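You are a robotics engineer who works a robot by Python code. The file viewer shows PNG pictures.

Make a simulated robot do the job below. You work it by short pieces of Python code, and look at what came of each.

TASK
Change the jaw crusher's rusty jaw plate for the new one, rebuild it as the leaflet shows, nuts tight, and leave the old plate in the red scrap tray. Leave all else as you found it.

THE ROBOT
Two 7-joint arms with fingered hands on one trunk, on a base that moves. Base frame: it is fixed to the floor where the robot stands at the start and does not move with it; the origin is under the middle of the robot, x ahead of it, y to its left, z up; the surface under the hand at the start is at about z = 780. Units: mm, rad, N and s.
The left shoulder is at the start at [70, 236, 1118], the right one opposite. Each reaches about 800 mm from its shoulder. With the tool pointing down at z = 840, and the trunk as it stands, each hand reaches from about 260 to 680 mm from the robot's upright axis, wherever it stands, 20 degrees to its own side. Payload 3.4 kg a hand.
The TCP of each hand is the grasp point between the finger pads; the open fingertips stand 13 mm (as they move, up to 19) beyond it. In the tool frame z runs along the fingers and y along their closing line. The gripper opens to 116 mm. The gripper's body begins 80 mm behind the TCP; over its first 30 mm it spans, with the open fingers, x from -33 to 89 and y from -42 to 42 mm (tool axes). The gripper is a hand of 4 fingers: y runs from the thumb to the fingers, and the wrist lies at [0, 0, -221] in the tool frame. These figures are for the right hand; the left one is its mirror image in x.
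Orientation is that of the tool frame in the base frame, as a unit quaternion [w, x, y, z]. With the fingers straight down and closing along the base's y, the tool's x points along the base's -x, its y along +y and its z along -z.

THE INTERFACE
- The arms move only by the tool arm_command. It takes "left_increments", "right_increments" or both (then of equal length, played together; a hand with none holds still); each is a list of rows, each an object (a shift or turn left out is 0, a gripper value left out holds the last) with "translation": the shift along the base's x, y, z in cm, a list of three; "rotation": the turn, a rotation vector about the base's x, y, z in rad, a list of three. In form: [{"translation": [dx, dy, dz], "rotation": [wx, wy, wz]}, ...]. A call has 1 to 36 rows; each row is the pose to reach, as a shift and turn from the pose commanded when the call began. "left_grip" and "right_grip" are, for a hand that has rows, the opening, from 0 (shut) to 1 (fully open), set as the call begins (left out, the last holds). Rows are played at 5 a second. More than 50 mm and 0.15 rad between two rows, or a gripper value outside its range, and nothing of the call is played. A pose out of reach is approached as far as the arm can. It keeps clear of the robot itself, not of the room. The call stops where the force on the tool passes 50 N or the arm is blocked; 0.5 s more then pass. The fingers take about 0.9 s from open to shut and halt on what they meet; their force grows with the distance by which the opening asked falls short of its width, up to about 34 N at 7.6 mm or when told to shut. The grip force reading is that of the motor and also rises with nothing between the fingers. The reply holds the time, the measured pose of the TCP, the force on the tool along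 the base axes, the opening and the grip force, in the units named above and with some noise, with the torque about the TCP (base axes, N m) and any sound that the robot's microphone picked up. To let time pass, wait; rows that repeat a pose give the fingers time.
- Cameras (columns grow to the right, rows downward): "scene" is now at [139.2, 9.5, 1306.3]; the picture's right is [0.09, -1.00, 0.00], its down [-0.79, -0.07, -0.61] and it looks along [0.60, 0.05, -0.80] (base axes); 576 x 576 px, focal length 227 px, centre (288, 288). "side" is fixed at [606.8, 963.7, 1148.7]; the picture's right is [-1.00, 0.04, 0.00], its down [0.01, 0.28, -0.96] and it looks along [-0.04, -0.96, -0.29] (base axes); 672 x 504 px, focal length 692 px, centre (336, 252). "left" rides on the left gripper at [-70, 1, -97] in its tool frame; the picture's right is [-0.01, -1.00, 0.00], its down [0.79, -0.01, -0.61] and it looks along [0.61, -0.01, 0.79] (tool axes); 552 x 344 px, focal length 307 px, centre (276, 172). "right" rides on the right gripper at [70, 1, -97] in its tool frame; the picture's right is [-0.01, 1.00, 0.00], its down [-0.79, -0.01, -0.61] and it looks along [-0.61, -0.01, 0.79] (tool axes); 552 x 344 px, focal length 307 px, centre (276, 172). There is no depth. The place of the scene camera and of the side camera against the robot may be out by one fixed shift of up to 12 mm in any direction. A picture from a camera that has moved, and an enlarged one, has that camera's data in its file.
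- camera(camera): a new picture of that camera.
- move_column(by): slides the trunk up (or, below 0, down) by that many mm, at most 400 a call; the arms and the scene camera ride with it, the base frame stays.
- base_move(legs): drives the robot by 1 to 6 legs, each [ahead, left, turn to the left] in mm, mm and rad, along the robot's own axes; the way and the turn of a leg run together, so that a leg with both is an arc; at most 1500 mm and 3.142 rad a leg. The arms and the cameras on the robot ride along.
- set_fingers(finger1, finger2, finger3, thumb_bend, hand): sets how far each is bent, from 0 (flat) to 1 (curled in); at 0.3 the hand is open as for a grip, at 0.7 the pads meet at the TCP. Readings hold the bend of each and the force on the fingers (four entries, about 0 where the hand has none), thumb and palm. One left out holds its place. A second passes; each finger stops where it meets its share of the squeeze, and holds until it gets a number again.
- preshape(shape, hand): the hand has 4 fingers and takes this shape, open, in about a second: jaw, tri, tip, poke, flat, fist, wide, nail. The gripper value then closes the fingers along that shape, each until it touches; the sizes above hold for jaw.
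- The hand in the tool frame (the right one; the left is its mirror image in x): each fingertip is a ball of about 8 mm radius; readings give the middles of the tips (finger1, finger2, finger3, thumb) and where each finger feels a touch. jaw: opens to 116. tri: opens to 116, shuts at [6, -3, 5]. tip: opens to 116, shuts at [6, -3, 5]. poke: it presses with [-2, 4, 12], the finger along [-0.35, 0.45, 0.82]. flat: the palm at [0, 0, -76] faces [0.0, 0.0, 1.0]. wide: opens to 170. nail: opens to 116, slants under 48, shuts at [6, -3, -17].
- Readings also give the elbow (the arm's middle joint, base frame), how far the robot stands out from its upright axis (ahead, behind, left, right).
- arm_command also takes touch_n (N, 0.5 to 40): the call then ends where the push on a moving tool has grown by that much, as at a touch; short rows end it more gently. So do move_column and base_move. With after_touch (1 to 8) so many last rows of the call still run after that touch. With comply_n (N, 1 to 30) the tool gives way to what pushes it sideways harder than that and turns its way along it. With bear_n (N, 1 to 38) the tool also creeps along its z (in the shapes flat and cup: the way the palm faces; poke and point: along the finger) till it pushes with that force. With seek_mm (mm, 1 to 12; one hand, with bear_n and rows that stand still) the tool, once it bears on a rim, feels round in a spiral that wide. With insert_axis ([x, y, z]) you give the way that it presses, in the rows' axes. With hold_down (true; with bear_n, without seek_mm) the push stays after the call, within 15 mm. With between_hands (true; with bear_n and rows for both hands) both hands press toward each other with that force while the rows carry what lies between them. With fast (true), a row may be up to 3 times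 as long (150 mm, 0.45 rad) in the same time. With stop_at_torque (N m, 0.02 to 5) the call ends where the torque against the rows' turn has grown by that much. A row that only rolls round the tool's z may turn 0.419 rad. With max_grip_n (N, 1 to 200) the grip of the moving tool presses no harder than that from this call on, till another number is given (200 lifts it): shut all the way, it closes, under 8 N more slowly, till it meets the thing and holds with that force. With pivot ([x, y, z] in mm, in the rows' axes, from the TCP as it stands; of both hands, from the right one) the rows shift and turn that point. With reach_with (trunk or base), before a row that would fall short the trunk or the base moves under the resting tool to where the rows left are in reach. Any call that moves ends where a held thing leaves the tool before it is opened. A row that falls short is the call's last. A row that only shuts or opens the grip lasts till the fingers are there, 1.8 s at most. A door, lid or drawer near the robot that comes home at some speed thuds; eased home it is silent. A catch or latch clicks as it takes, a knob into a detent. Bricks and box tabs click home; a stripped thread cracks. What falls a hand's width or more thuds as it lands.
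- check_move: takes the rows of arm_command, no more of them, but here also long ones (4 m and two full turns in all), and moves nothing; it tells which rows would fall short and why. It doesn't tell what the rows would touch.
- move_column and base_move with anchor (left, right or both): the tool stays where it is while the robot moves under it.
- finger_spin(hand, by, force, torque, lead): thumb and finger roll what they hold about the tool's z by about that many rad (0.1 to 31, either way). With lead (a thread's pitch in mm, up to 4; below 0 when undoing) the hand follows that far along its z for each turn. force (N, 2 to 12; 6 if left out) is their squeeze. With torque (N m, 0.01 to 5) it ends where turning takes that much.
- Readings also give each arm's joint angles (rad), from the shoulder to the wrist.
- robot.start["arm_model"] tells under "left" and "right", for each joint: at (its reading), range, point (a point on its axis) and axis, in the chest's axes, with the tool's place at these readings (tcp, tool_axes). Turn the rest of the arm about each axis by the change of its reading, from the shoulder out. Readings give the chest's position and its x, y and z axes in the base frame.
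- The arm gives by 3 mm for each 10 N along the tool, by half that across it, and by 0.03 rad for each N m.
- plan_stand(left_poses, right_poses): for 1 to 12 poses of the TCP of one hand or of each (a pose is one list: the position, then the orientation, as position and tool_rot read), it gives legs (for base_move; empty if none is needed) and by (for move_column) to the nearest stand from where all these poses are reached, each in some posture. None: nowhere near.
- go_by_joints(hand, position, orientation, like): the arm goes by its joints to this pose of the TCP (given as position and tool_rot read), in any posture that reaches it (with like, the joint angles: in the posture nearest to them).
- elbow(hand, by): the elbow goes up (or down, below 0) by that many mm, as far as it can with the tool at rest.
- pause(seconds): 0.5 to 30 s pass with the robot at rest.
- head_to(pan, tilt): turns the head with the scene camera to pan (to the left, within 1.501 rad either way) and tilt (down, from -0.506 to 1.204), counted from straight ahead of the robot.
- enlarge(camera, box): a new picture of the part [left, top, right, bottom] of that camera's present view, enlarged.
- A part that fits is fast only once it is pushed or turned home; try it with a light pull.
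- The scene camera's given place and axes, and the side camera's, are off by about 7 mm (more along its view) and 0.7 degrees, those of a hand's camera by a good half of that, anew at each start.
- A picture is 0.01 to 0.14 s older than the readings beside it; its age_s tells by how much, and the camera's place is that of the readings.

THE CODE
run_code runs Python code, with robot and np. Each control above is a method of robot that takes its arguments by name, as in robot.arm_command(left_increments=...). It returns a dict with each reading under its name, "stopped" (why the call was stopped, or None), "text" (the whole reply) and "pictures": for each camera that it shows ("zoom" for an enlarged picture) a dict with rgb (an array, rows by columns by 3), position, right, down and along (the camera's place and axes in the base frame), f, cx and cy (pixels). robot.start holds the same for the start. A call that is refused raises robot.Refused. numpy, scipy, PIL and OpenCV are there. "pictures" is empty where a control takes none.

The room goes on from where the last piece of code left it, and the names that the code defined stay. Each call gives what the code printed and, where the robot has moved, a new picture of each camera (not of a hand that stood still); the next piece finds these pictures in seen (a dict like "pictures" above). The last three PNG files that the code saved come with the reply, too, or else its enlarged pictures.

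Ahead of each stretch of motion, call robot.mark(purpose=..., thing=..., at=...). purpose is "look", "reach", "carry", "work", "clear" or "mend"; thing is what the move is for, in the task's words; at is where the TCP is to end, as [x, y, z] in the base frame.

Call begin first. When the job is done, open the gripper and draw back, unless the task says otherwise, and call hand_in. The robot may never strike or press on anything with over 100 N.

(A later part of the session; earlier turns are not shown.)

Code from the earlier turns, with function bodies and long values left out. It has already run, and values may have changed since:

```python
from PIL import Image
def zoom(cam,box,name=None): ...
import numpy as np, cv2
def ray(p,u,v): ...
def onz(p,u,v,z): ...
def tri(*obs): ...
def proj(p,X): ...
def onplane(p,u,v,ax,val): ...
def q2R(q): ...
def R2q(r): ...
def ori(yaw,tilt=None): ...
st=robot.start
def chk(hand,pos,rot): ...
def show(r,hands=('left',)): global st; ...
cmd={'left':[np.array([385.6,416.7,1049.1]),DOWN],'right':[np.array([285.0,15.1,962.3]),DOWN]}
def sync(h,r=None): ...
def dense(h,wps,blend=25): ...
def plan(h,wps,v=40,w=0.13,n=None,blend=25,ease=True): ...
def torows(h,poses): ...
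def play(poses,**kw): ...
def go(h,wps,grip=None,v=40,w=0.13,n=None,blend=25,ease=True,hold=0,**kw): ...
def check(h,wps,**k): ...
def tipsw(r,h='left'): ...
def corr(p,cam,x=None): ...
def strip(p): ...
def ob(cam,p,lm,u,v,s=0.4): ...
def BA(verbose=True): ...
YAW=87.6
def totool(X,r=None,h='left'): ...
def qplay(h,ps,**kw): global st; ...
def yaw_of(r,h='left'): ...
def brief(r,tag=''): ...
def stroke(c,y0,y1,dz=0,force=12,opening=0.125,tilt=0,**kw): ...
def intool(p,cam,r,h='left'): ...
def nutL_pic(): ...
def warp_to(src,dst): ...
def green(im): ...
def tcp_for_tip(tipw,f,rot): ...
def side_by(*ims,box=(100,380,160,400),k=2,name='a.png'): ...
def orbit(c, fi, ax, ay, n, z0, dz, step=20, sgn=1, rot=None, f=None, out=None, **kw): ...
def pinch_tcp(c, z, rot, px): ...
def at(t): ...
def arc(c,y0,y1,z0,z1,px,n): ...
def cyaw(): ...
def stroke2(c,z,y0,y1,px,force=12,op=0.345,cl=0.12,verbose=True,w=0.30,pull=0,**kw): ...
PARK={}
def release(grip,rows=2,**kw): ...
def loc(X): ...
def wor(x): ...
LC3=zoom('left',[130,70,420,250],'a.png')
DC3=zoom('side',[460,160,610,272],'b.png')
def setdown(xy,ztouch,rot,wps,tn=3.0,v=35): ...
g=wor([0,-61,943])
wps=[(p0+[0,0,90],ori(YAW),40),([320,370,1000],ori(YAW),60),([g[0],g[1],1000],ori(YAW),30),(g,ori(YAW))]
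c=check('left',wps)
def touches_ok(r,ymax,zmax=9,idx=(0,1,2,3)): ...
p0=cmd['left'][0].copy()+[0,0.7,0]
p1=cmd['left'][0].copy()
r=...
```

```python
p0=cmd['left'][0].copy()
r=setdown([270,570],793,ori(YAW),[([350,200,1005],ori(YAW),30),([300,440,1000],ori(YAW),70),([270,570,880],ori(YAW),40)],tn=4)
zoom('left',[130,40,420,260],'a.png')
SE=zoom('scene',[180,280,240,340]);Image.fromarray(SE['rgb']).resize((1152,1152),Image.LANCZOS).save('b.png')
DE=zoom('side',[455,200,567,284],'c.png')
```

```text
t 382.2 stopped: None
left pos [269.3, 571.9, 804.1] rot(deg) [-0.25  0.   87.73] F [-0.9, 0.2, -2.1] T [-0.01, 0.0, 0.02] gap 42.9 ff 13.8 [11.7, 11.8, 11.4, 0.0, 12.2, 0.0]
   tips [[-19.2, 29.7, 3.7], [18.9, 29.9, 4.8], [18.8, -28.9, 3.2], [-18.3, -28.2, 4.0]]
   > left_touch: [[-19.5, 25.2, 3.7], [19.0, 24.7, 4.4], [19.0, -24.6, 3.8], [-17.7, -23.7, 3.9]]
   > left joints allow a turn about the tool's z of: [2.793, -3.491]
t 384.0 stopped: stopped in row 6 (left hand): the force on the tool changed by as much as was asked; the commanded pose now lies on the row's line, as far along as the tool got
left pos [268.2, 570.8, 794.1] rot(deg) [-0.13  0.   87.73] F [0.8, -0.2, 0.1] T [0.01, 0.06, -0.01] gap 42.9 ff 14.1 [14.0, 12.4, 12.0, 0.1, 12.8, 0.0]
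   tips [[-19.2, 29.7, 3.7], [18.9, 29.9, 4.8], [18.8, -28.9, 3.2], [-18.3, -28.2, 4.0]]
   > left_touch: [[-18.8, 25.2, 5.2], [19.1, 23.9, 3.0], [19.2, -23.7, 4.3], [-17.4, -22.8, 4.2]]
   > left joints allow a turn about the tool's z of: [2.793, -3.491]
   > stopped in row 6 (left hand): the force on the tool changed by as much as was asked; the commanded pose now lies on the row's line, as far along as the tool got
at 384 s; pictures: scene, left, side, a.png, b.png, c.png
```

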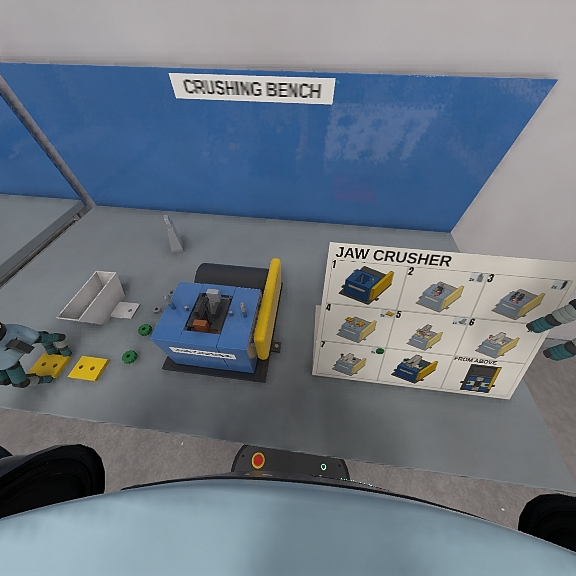

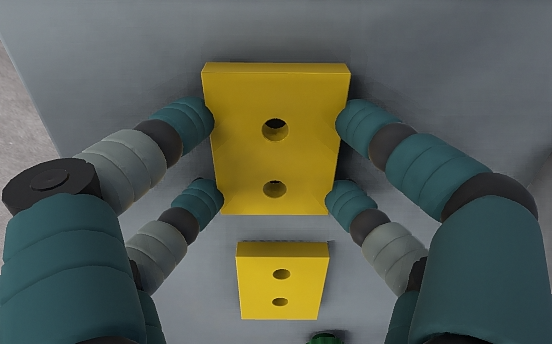

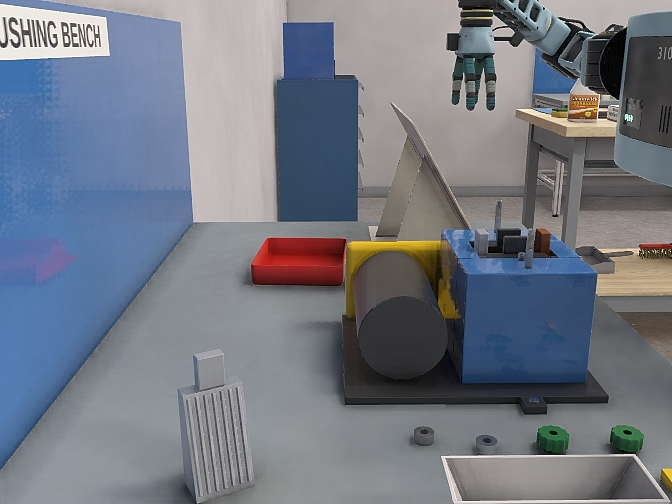

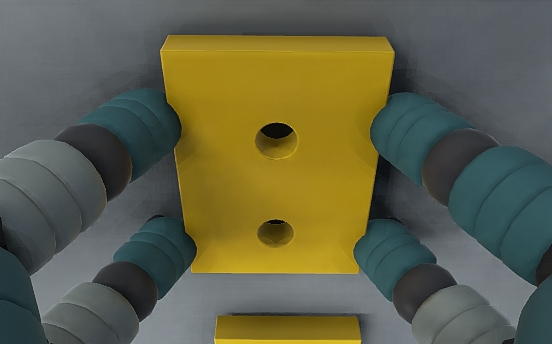

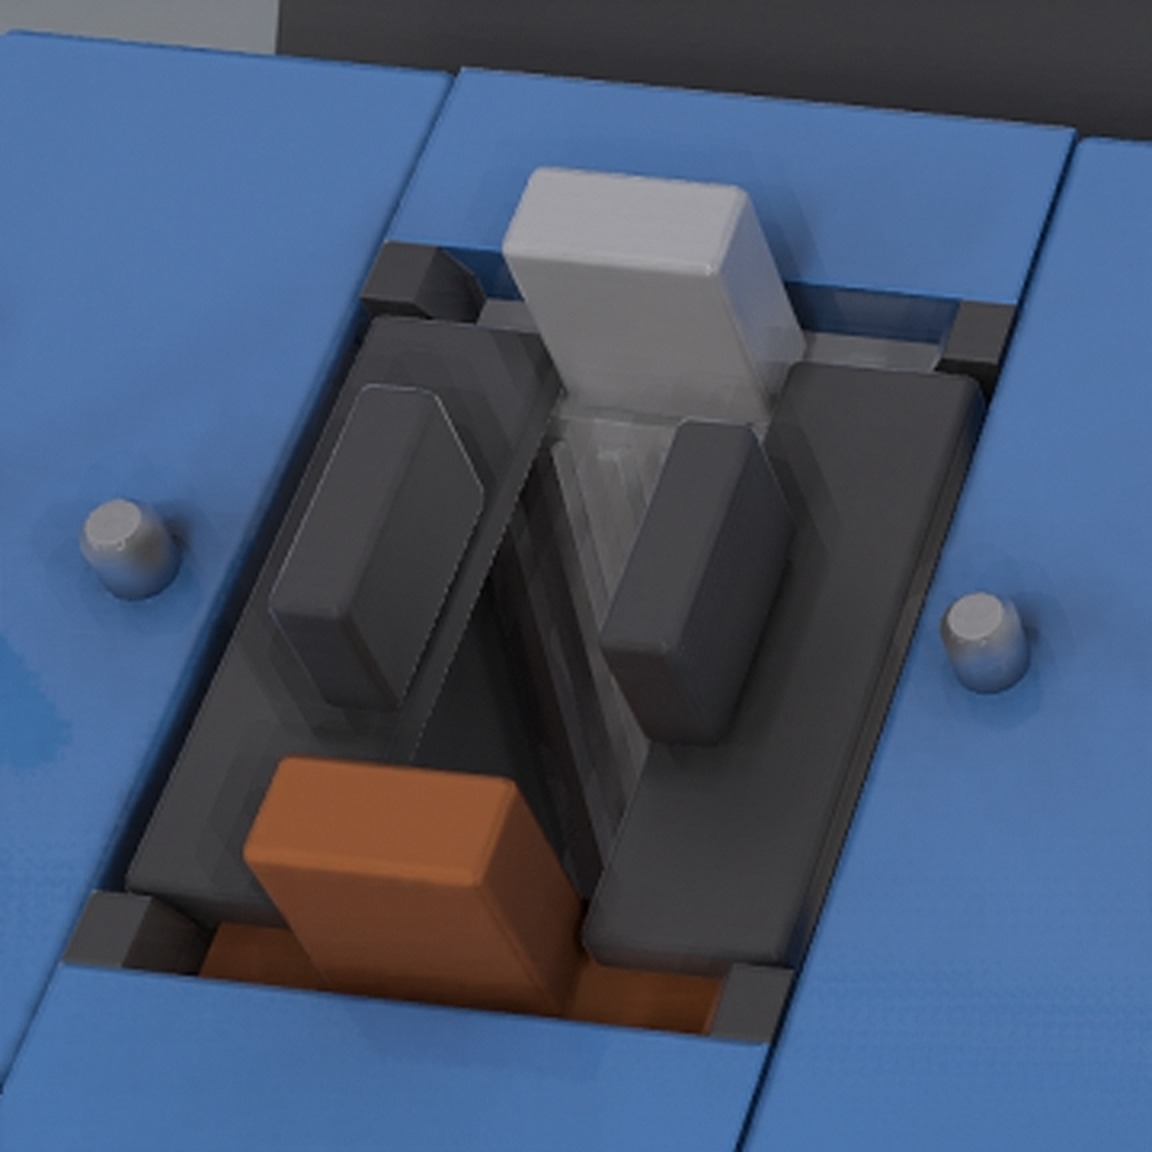

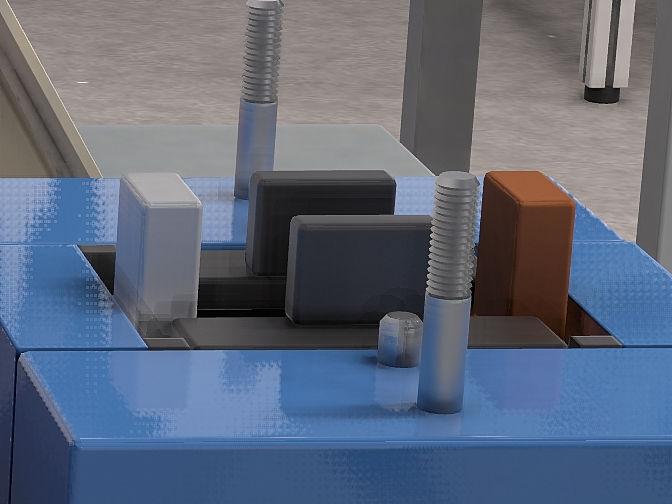

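```python
PARK['clR']=np.array(st['left_position'])
s=corr(SE,'scene');d=corr(DE,'side')
def T2(a,b):
    X,e=tri((s,a[0]/2,a[1]/2),(d,*b));return loc(X),e[0]
print('rust',T2((282,757),(516,205)),T2((518,778),(486,172)),T2((480,884),(542,171)),T2((243,860),(574,205)))
print('grey',T2((537,168),(143,205)),T2((748,186),(121,174)),T2((715,272),(177,173)),T2((502,250),(201,205)))
print('cheekR',T2((682,420),(260,181)),T2((752,425),(253,172)),T2((675,652),(391,170)),T2((602,645),(397,179)))
print('cheekL',T2((366,385),(299,224)),T2((432,390),(290,216)))
print('pinL',T2((113,523),(400,315)))
for n,u,v,z in [('cL',366,385,939),('cL',432,390,939),('cL',342,614,939),('cL',270,606,939),('lipL far-out',375,317,918),('lipL near-out',125,885,918),('lipL in',415,762,918),('lipL in',550,380,918),
   ('lipR near-in',583,950,918),('lipR near-out',790,962,918),('lipR far-in',795,362,918),('lipR far-out',980,378,918),
   ('post NL',92,892,919),('post NL',152,896,919),('post NL',125,966,919),('post NL',65,962,919),('post NR',732,963,919),('post NR',792,968,919),('post NR',767,1043,919),('post NR',708,1035,919),
   ('post FL',386,242,919),('post FL',438,247,919),('post FL',412,300,919),('post FR',958,299,919),('post FR',1016,304,919),('post FR',997,362,919),('rust sh',220,924,913),('rust sh',722,980,913)]:
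    print(n,loc(onz(s,u/2,v/2,z)))
```

```text
rust (array([-30.17,  12.13, 939.89]), 0.5) (array([-30.47, -11.48, 940.5 ]), 0.0) (array([-41.82, -11.81, 940.54]), 0.1) (array([-41.43,  11.73, 939.8 ]), 0.4)
grey (array([ 42.02,  11.74, 939.94]), 0.4) (array([ 41.94, -11.44, 940.18]), 0.1) (array([ 30.66, -11.53, 940.27]), 0.3) (array([ 30.91,  11.74, 939.98]), 0.3)
cheekR (array([ 13.58, -13.02, 938.15]), 0.4) (array([ 13.54, -20.33, 938.21]), 0.1) (array([-14.09, -21.11, 938.5 ]), 0.2) (array([-13.73, -13.72, 938.41]), 0.2)
cheekL (array([ 13.76,  20.56, 938.47]), 0.5) (array([ 13.97,  13.72, 938.25]), 0.3)
pinL (array([  0.38,  46.22, 927.96]), 0.4)
cL [ 12.92  20.32 939.  ]
cL [ 13.14  13.35 939.  ]
cL [-13.9   12.79 939.  ]
cL [-13.87  20.23 939.  ]
lipL far-out [ 34.98  34.3  918.  ]
lipL near-out [-35.44  34.18 918.  ]
lipL in [-18.36  10.25 918.  ]
lipL in [ 29.16  12.36 918.  ]
lipR near-in [-36.87 -13.81 918.  ]
lipR near-out [-35.67 -34.61 918.  ]
lipR far-in [ 34.69 -13.42 918.  ]
lipR far-out [ 35.06 -34.06 918.  ]
post NL [-37.06  36.59 919.  ]
post NL [-36.77  30.46 919.  ]
post NL [-44.5   30.11 919.  ]
post NL [-44.8   36.17 919.  ]
post NR [-36.94 -29.34 919.  ]
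post NR [-36.75 -35.39 919.  ]
post NR [-44.89 -35.39 919.  ]
post NR [-44.76 -29.4  919.  ]
post FL [ 44.34  36.19 919.  ]
post FL [ 44.37  30.2  919.  ]
post FL [ 37.03  30.52 919.  ]
post FR [ 44.41 -29.15 919.  ]
post FR [ 44.52 -35.68 919.  ]
post FR [ 36.69 -35.71 919.  ]
rust sh [-36.16  25.74 913.  ]
rust sh [-36.07 -26.51 913.  ]
at 384 s; pictures: none, as the robot has not moved
```

```python
CY=-2.4
robot.mark(purpose='clear',thing='right clamp plate',at=[268,571,840])
r=release(0.50,rows=3)
p0=cmd['left'][0].copy()
g=wor([0,17,958]);print(g)
robot.mark(purpose='reach',thing='left cheek plate',at=[float(g[0]),float(g[1]),933.5])
w1=[(p0+[0,0,30],ori(YAW))]
w2=[(p0+[0,-5,110],ori(80),40),([320,380,1005],ori(35),60),([g[0],g[1],1005],ori(CY),30),(g,ori(CY))]
c=check('left',w1+w2);print(c)
if 'every row' in c:
    r=go('left',w1,v=20,ease=False)
    r=go('left',w2,grip=0.125,hold=1)
    LK=zoom('left',[176,60,376,230],'a.png');DK=zoom('side',[455,180,567,264],'b.png');SK=zoom('scene',[170,265,245,340],'c.png')
    print(LK['position']-q2R(st['left_tool_rot']).apply([-70,1,-97])-[.6,.3,1.3])
```

```text
release t 385.3 [269.1 568.8 792.5] yaw 87.7 F [-0.2, -0.3, -0.2] T [-0.03, 0.01, -0.01] gap 57.9 [0.0, 0.1, 0.0, 0.0, 0.0, 0.0]   
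[361.71 207.59 958.  ]
every row is in reach
left fingertips at the last pose, as now bent (base frame): [[383.0, 243.0, 954.0], [345.0, 245.0, 954.0], [342.0, 171.0, 954.0], [379.0, 169.0, 954.0]]
t 386.2 stopped: None
left pos [270.9, 570.4, 824.8] rot(deg) [-0.25 -0.13 87.73] F [-0.3, 0.5, -1.0] T [-0.02, 0.0, -0.01] gap 58.1 ff 0.1 [0.0, 0.0, 0.1, 0.1, 0.1, 0.0]
   tips [[-18.9, 37.0, 4.2], [18.9, 36.5, 3.9], [18.8, -36.8, 3.8], [-17.4, -37.0, 4.8]]
   > left joints allow a turn about the tool's z of: [2.793, -3.491]
t 390.6 stopped: None
left pos [362.6, 208.4, 958.5] rot(deg) [-0.11  0.   -2.41] F [0.2, -0.5, 0.2] T [-0.04, 0.02, -0.02] gap 14.7 ff 0.1 [0.0, 0.0, 0.0, 0.0, 0.0, 0.0]
   tips [[-18.7, 14.6, 3.7], [18.5, 15.3, 5.2], [18.4, -15.4, 3.8], [-17.9, -15.4, 4.3]]
   > left joints allow a turn about the tool's z of: [2.443, -3.84]
[361.22 205.85 958.2 ]
at 391 s; pictures: scene, left, side, a.png, b.png, c.png
```

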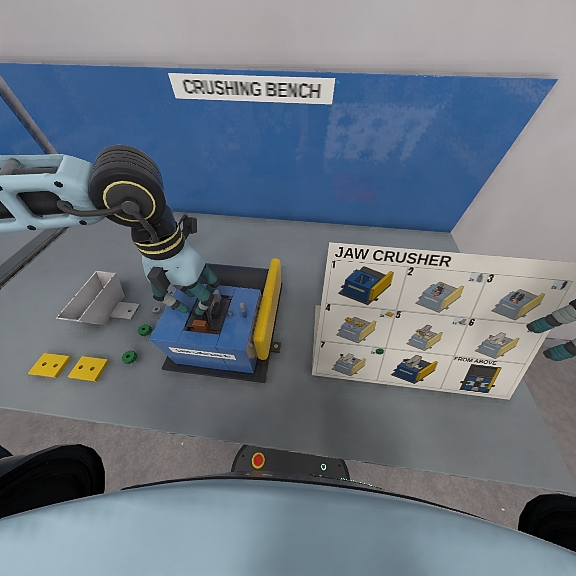

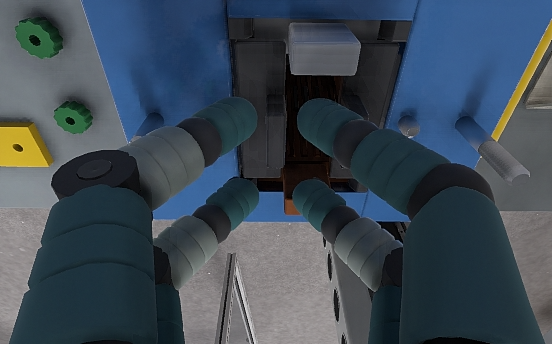

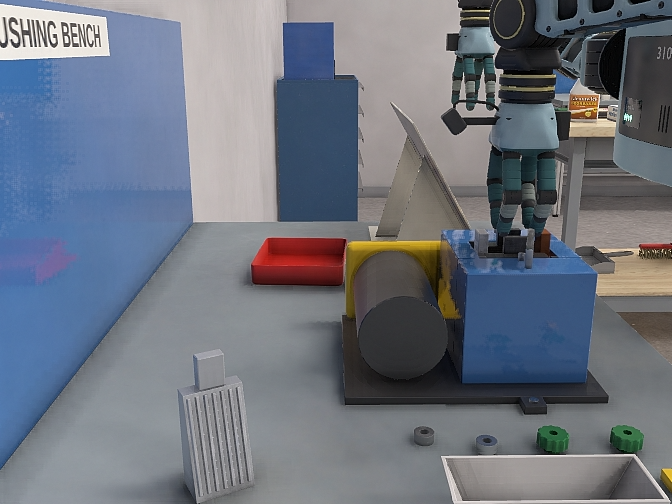

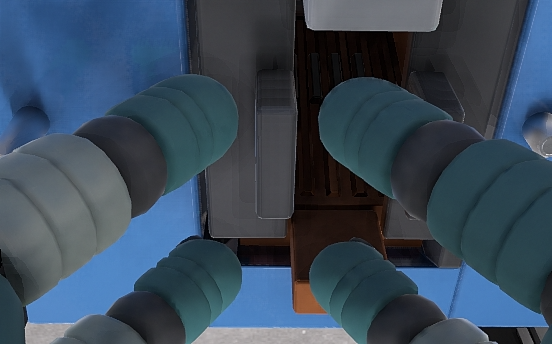

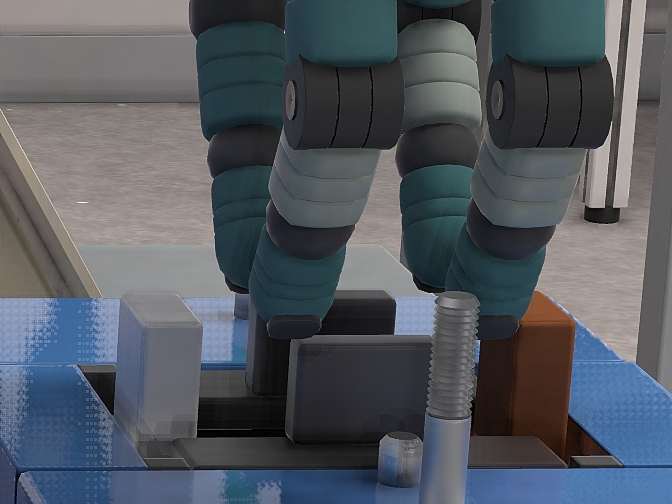

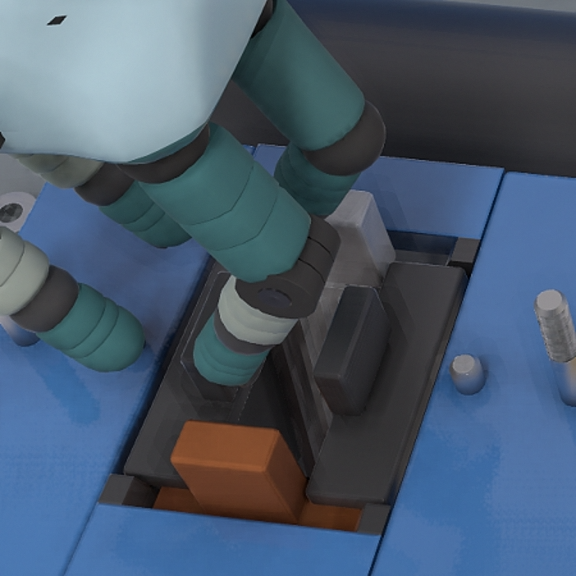

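```python
d=corr(DK,'side')
for i,(u,v) in {0:(296,283),1:(491,283),3:(250,252),2:(437,252)}.items():
    t=tipsw(st)[i];print(i,loc(t),loc(onplane(d,u,v,1,t[1])),proj(d,t))
q=corr(LK,'left')
print('tab ends by hand cam',loc(onz(q,274,107,938.3)),loc(onz(q,274,219,938.3)))
```

```text
0 [ 19.55  32.44 954.77] [ 18.61  32.4  953.81] [291.37 278.08]
1 [-17.64  33.14 953.27] [-17.8   33.14 953.91] [489.9  286.31]
3 [ 18.75   2.44 954.23] [ 20.36   2.51 952.3 ] [258.84 242.25]
2 [-17.55   2.45 954.73] [-16.08   2.51 952.21] [445.48 239.33]
tab ends by hand cam [ 13.95  17.08 938.3 ] [-14.04  16.72 938.3 ]
at 391 s; pictures: none, as the robot has not moved
```

```python
p0=cmd['left'][0].copy()+[-0.8,0,0]
r=go('left',[([p0[0],p0[1],950],ori(CY),0),([p0[0],p0[1],933.3],ori(CY))],v=4,ease=False,touch_n=5);print(r.get('left_touch'))
if not r['stopped']:
    p1=cmd['left'][0].copy()
    r=qplay('left',[(p1,ori(CY))]*4,left_grip=0.0,max_grip_n=18);show(r)
LK2=zoom('left',[176,60,376,230],'a.png');DK2=zoom('side',[455,180,567,264],'b.png');SK2=zoom('scene',[170,265,245,340],'c.png')
```

```text
t 392.5 stopped: None
left pos [362.1, 206.9, 933.8] rot(deg) [-0.11  0.   -2.41] F [1.1, 0.5, 0.5] T [0.0, 0.0, 0.02] gap 14.7 ff 0.0 [0.0, 0.1, 0.0, 0.0, 1.0, 0.1]
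   tips [[-18.7, 14.6, 3.7], [18.5, 15.3, 5.2], [18.4, -15.4, 3.8], [-17.9, -15.4, 4.3]]
   > left_touch: [-, -, -, [-15.1, -30.7, -5.8]]
   > left joints allow a turn about the tool's z of: [2.443, -3.665]
[None, None, None, [-15.1, -30.7, -5.8]]
t 393.8 stopped: None
left pos [361.2, 207.0, 933.7] rot(deg) [-0.11  0.   -2.41] F [-0.1, 0.8, 0.9] T [0.03, 0.02, 0.01] gap 2.1 ff 12.4 [11.6, 0.0, 0.1, 0.0, 10.8, 0.0]
   tips [[-19.6, 9.0, 4.2], [19.1, 5.1, 3.9], [18.0, -5.2, 4.1], [-18.6, -8.0, 4.2]]
   > left_mean force: [-0.05, 0.07, 0.4]
   > left_touch: [[-14.9, 4.7, 5.1], -, -, [-15.2, -3.6, 3.9]]
   > right_mean force: [0.33, 0.03, -0.02]
   > left joints allow a turn about the tool's z of: [2.443, -3.665]
at 394 s; pictures: scene, left, side, a.png, b.png, c.png
```

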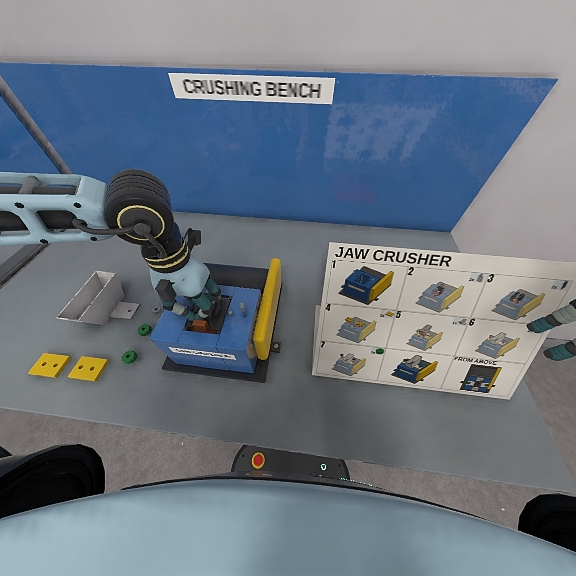

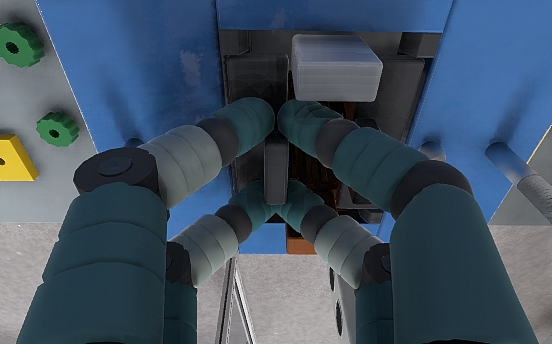

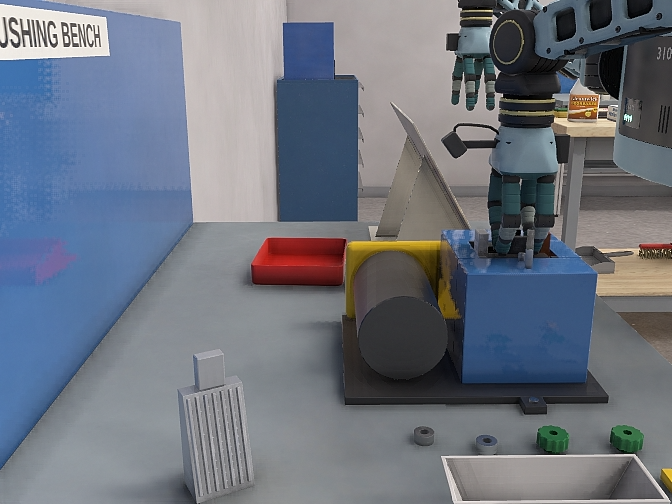

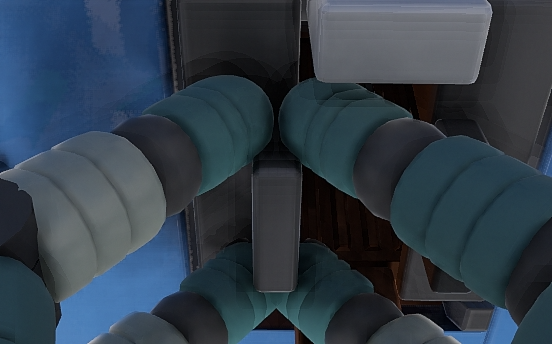

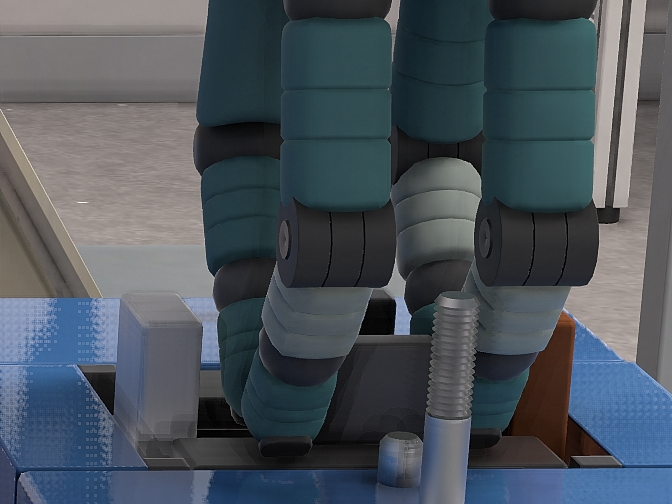

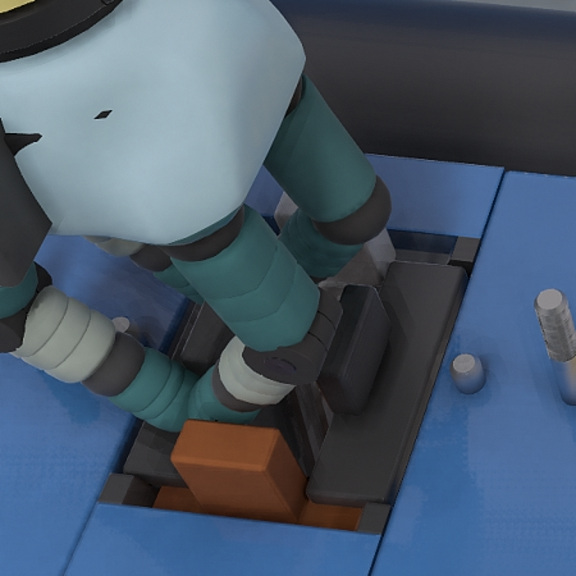

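```python
q=corr(LK2,'left')
for u,v in [(277,160),(277,290)]:
    X=onz(q,u,v,938.3);print(loc(X),totool(X))
d=corr(DK2,'side')
for t in tipsw(st): print(loc(t),proj(d,t))
print(LK2['position']-q2R(st['left_tool_rot']).apply([-70,1,-97])-[.6,.3,1.3])
print(robot.check_move(left_increments=[dict(translation=[0,0,0])])['text'])
p=zoom('left',[236,170,316,230],'a.png');zoom('side',[490,220,560,272],'b.png')
```

```text
[ 17.98  17.34 938.3 ] [-18.47   0.94  -4.6 ]
[-11.02  16.9  938.3 ] [10.53  0.49 -4.6 ]
[ 19.11  25.38 929.48] [275.97 397.21]
[-19.59  21.49 929.79] [472.91 389.54]
[-18.49  11.19 929.61] [452.42 375.84]
[ 18.11   8.38 929.52] [260.8  372.85]
[361.52 206.15 931.9 ]
every row is in reach
left fingertips at the last pose, as now bent (base frame): [[381.0, 215.0, 929.0], [343.0, 213.0, 929.0], [343.0, 202.0, 929.0], [381.0, 198.0, 929.0]]
at 394 s; pictures: scene, side, a.png, b.png
```

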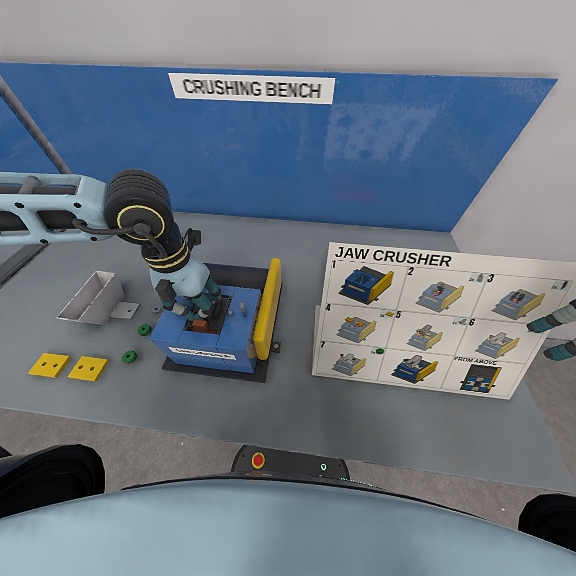

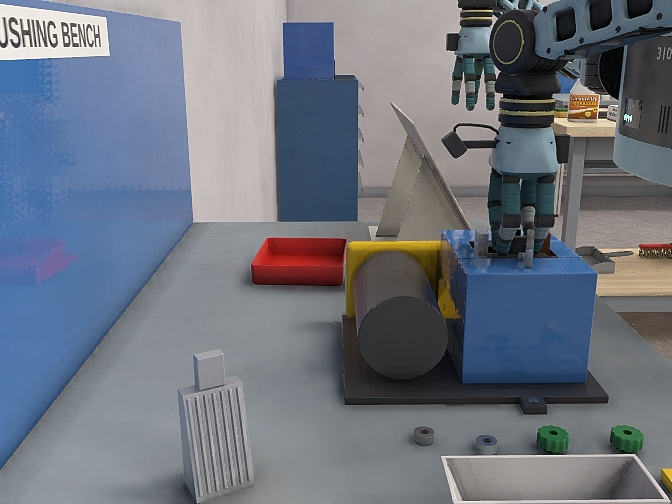

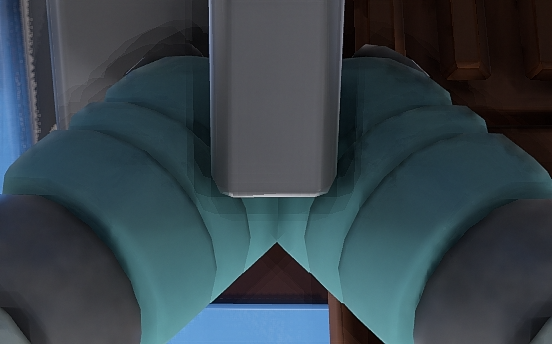

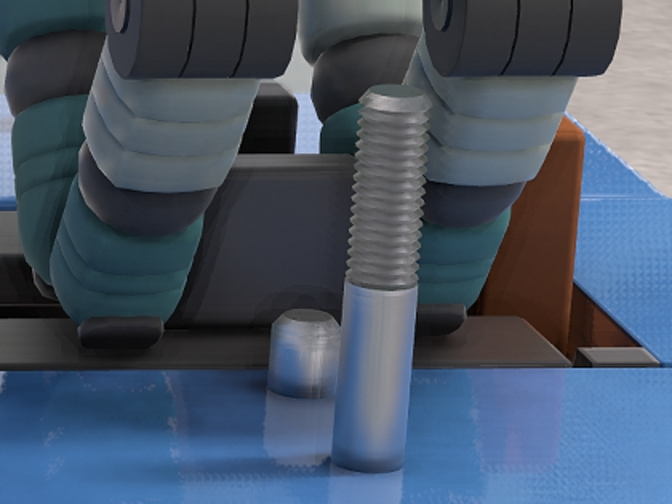

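```python
robot.mark(purpose='mend',thing='left cheek plate',at=[363.5,207,933.5])
p1=cmd['left'][0].copy()
r=qplay('left',[(p1,ori(CY)),(p1+[1,0,0],ori(CY)),(p1+[2.2,-0.1,0],ori(CY))],left_grip=0.08);brief(r)
r=qplay('left',[(p1+[2.2,-0.1,0],ori(CY))]*4,left_grip=0.0,max_grip_n=22);show(r)
LK2=zoom('left',[176,60,376,230],'a.png');DK2=zoom('side',[455,180,567,264],'b.png')
```

```text
t 395.4 [364.5 207.4 933.8] yaw -2.4 F [-2.5, 0.2, 0.5] T [0.01, -0.01, 0.01] gap 6.9 [0.6, 1.4, 0.8, 0.1, 0.0, 0.1]   
t 397.4 stopped: None
left pos [363.9, 207.2, 933.6] rot(deg) [-0.11 -0.11 -2.29] F [-1.0, 1.2, 0.0] T [-0.09, -0.04, -0.04] gap 1.7 ff 22.2 [0.1, 18.1, 18.0, 0.1, 0.0, 0.0]
   tips [[-17.8, 5.6, 3.6], [18.5, 7.9, 3.1], [18.7, -4.0, 2.6], [-19.2, -3.9, 3.4]]
   > left_mean force: [-0.85, 1.2, 0.33]
   > left_touch: [-, [16.0, 2.5, 2.6], [15.8, -3.0, 7.5], -]
   > right_mean force: [-0.01, 0.08, -0.01]
   > left joints allow a turn about the tool's z of: [2.443, -3.665]
at 397 s; pictures: scene, left, side, a.png, b.png
```

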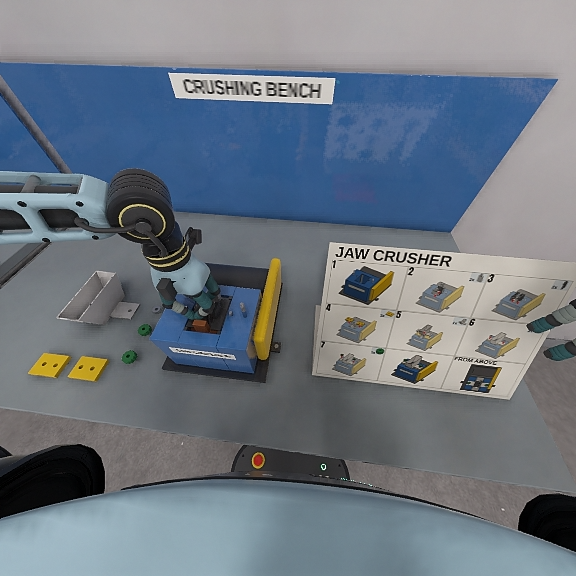

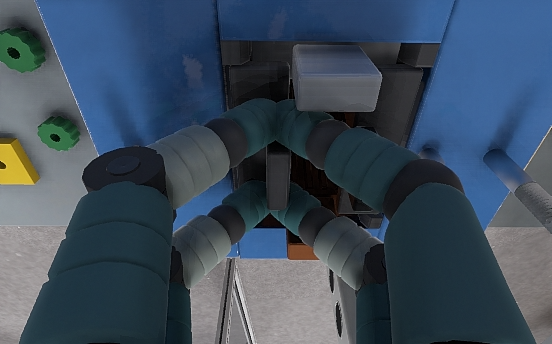

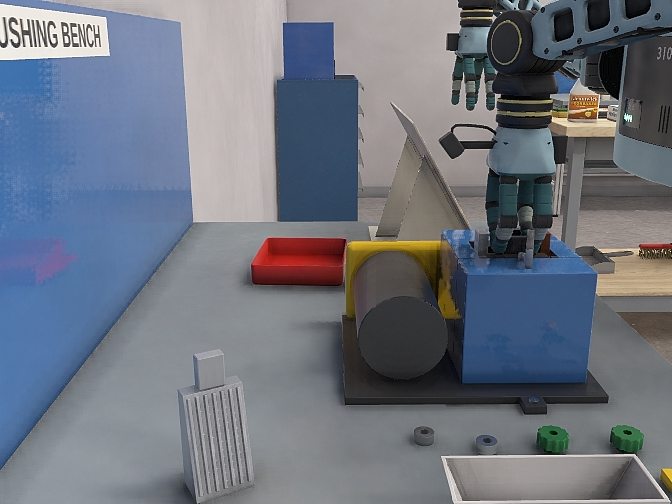

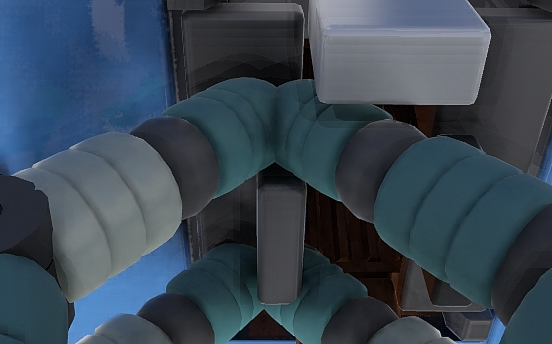

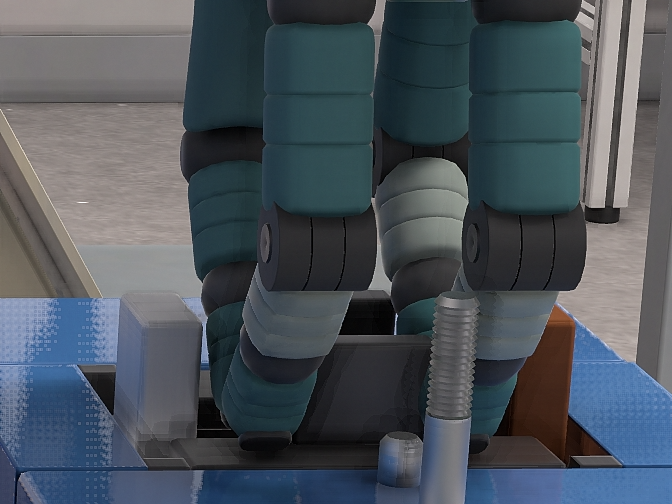

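```python
p1=cmd['left'][0].copy()
r=qplay('left',[(p1,ori(CY)),(p1+[-0.7,0,0],ori(CY)),(p1+[-1.3,0.1,0],ori(CY))],left_grip=0.09);brief(r)
DK3=zoom('side',[455,180,567,264])
r=qplay('left',[(p1+[-1.3,0.1,0],ori(CY))]*4,left_grip=0.0,max_grip_n=22);show(r)
LK3=zoom('left',[176,60,376,230],'a.png');DK3=zoom('side',[455,180,567,264],'b.png')
```

```text
t 399.0 [363.1 205.9 933.6] yaw -2.4 F [1.6, -0.3, 3.5] T [0.03, -0.01, -0.03] gap 10.9 [1.7, 2.1, 0.0, 0.0, 0.0, 0.0]   
t 400.3 stopped: None
left pos [362.6, 208.5, 931.9] rot(deg) [-0.11  0.   -2.18] F [0.7, 4.1, 0.7] T [0.08, 0.04, 0.05] gap 1.5 ff 22.2 [0.1, 0.1, 0.0, 0.0, 0.1, 0.0]
   tips [[-19.5, 6.0, 3.0], [18.7, 4.8, 3.1], [18.5, -4.8, 2.5], [-19.5, -2.3, 1.1]]
   > left_mean force: [0.33, 1.86, 2.41]
   > right_mean force: [0.01, 0.04, -0.17]
   > left joints allow a turn about the tool's z of: [2.443, -3.665]
at 400 s; pictures: scene, side, a.png, b.png
```

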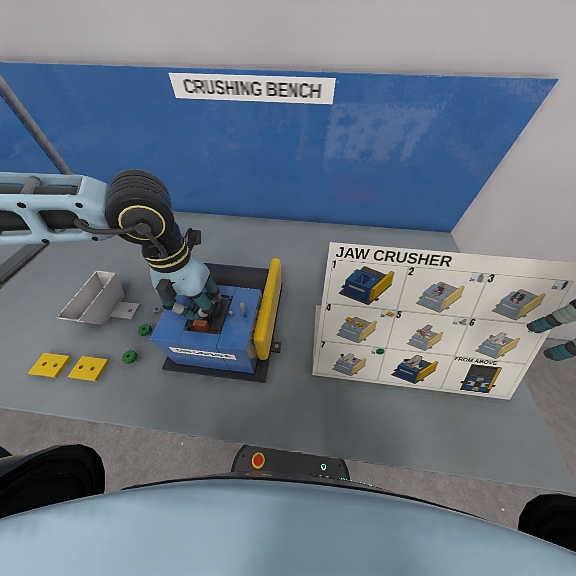

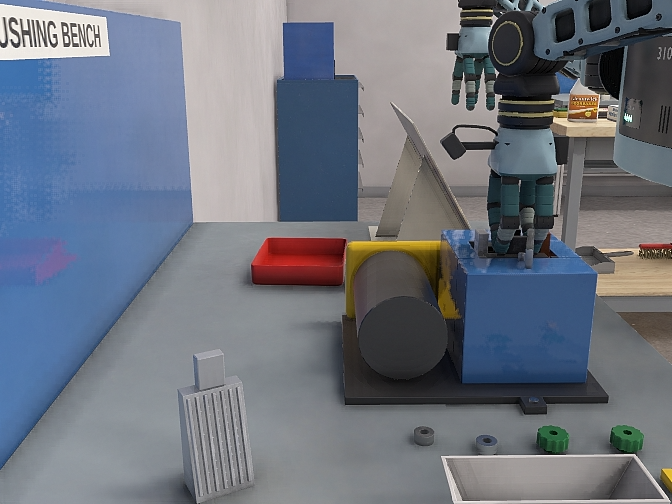

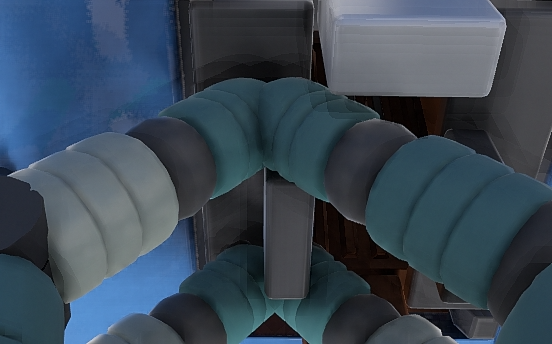

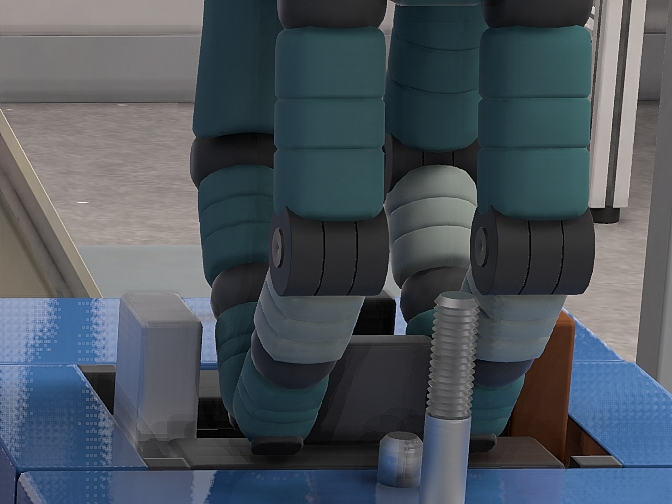

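```python
robot.mark(purpose='carry',thing='left cheek plate',at=[428,505,893])
p1=cmd['left'][0].copy()
r=go('left',[(p1+[0,-0.5,13],ori(CY))],v=4,ease=False,hold=2)
LK4=zoom('left',[176,60,376,230],'a.png');DK4=zoom('side',[455,180,567,264],'b.png')
```

```text
t 401.5 stopped: None
left pos [361.1, 208.5, 942.3] rot(deg) [ 0.    0.23 -2.18] F [-1.9, 3.9, -7.5] T [0.06, 0.08, 0.02] gap 1.5 ff 22.5 [0.1, 0.0, 0.0, 0.1, 0.0, 0.0]
   tips [[-19.5, 6.0, 3.0], [18.7, 4.8, 3.1], [18.5, -4.8, 2.5], [-19.5, -2.3, 1.1]]
   > left_mean force: [-2.2, 3.37, -6.75]
   > right_mean force: [-0.07, -0.27, -0.06]
   > left joints allow a turn about the tool's z of: [2.443, -3.665]
at 402 s; pictures: scene, left, side, a.png, b.png
```

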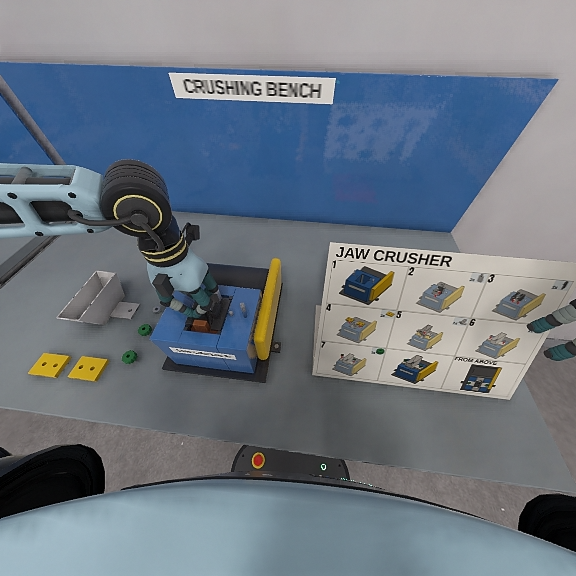

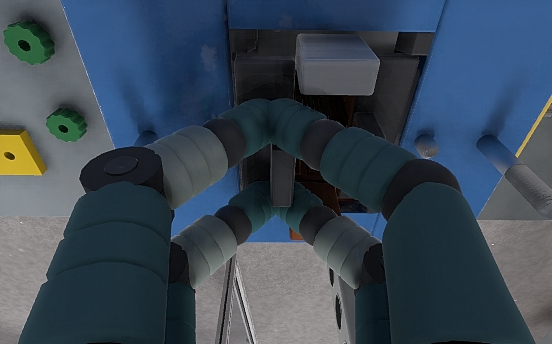

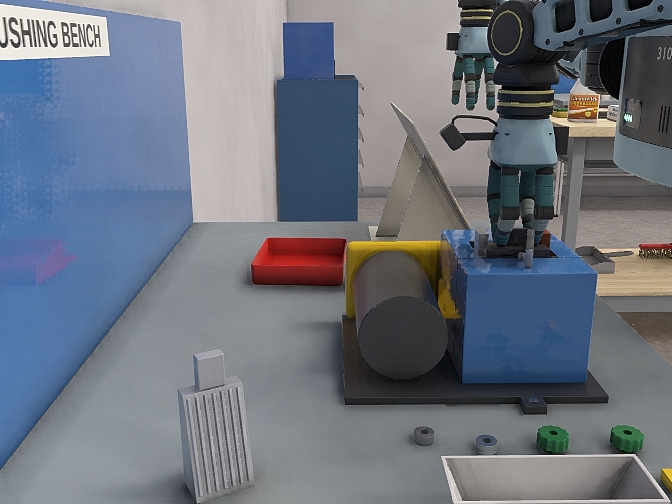

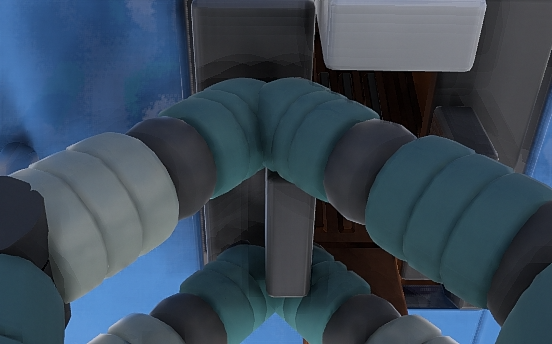

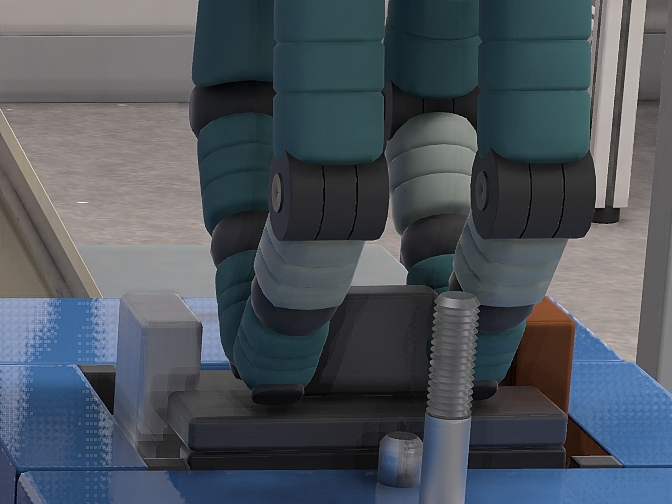

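```python
p1=cmd['left'][0].copy()
r=go('left',[(p1+[-0.4,0.7,10],ori(CY),0),(p1+[-0.4,0.7,68],ori(CY))],v=8,ease=False,hold=2)
LK5=zoom('left',[176,60,376,230],'a.png');DK5=zoom('side',[430,130,630,280],'b.png');SK5=zoom('scene',[140,240,250,350],'c.png')
```

```text
t 403.8 stopped: None
left pos [364.7, 207.2, 1014.6] rot(deg) [-0.11  0.11 -2.52] F [0.7, 1.2, -5.6] T [0.04, 0.1, 0.01] gap 1.5 ff 22.3 [0.0, 0.1, 0.0, 0.0, 0.0, 0.1]
   tips [[-19.5, 6.0, 3.0], [18.7, 4.8, 3.1], [18.5, -4.8, 2.5], [-19.5, -2.3, 1.1]]
   > left_mean force: [-1.11, 0.95, -5.34]
   > right_mean force: [-0.19, 0.4, 0.22]
   > left joints allow a turn about the tool's z of: [2.443, -3.84]
at 404 s; pictures: scene, left, side, a.png, b.png, c.png
```

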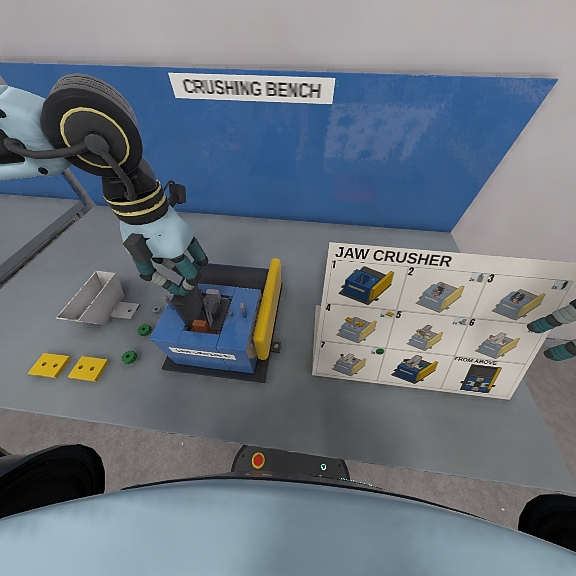

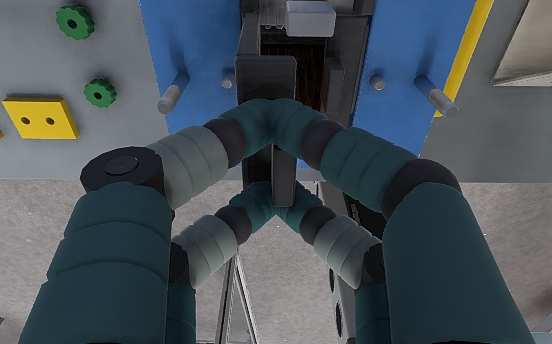

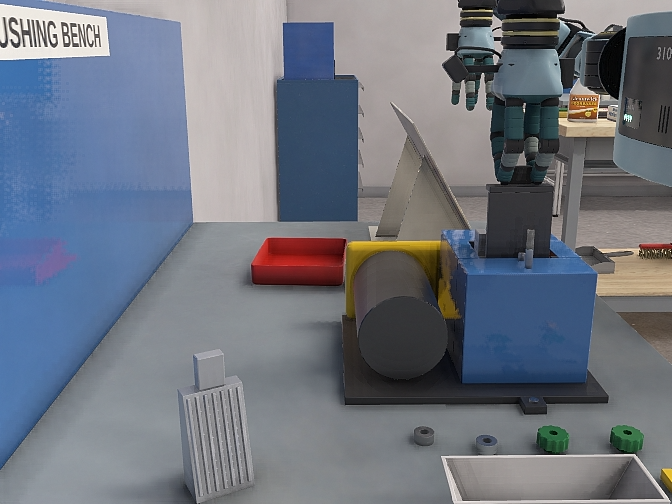

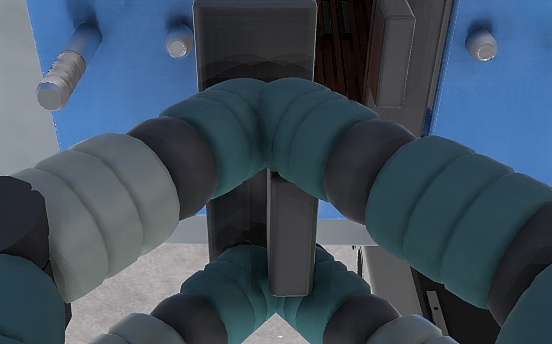

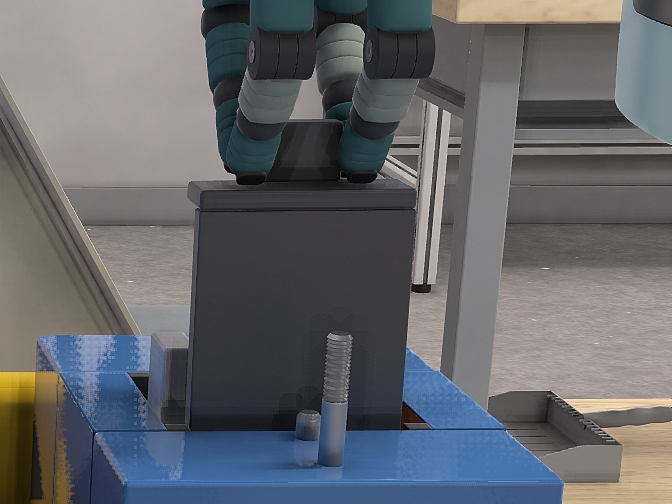

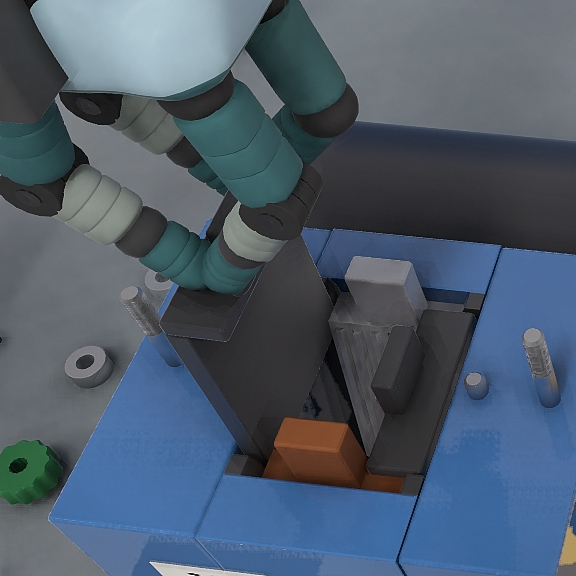

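```python
p1=cmd['left'][0].copy()
r=go('left',[(p1+[-0.5,0.3,26],ori(CY))],v=7,ease=False,hold=2)
LK6=zoom('left',[176,60,376,230],'a.png');DK6=zoom('side',[430,130,630,280],'b.png');SK6=zoom('scene',[130,235,245,350],'c.png')
```

```text
t 405.1 stopped: None
left pos [363.3, 206.7, 1040.7] rot(deg) [-0.23 -0.11 -2.29] F [-0.6, 0.4, -5.2] T [-0.02, 0.0, 0.02] gap 1.5 ff 22.2 [0.0, 0.1, 0.0, 0.0, 0.0, 0.0]
   tips [[-18.7, 4.7, 2.6], [18.7, 4.8, 3.1], [18.5, -4.8, 2.5], [-19.5, -2.3, 1.1]]
   > left_mean force: [-0.23, -0.12, -5.32]
   > right_mean force: [0.09, -0.11, 0.52]
   > left joints allow a turn about the tool's z of: [2.443, -3.84]
at 405 s; pictures: scene, left, side, a.png, b.png, c.png
```

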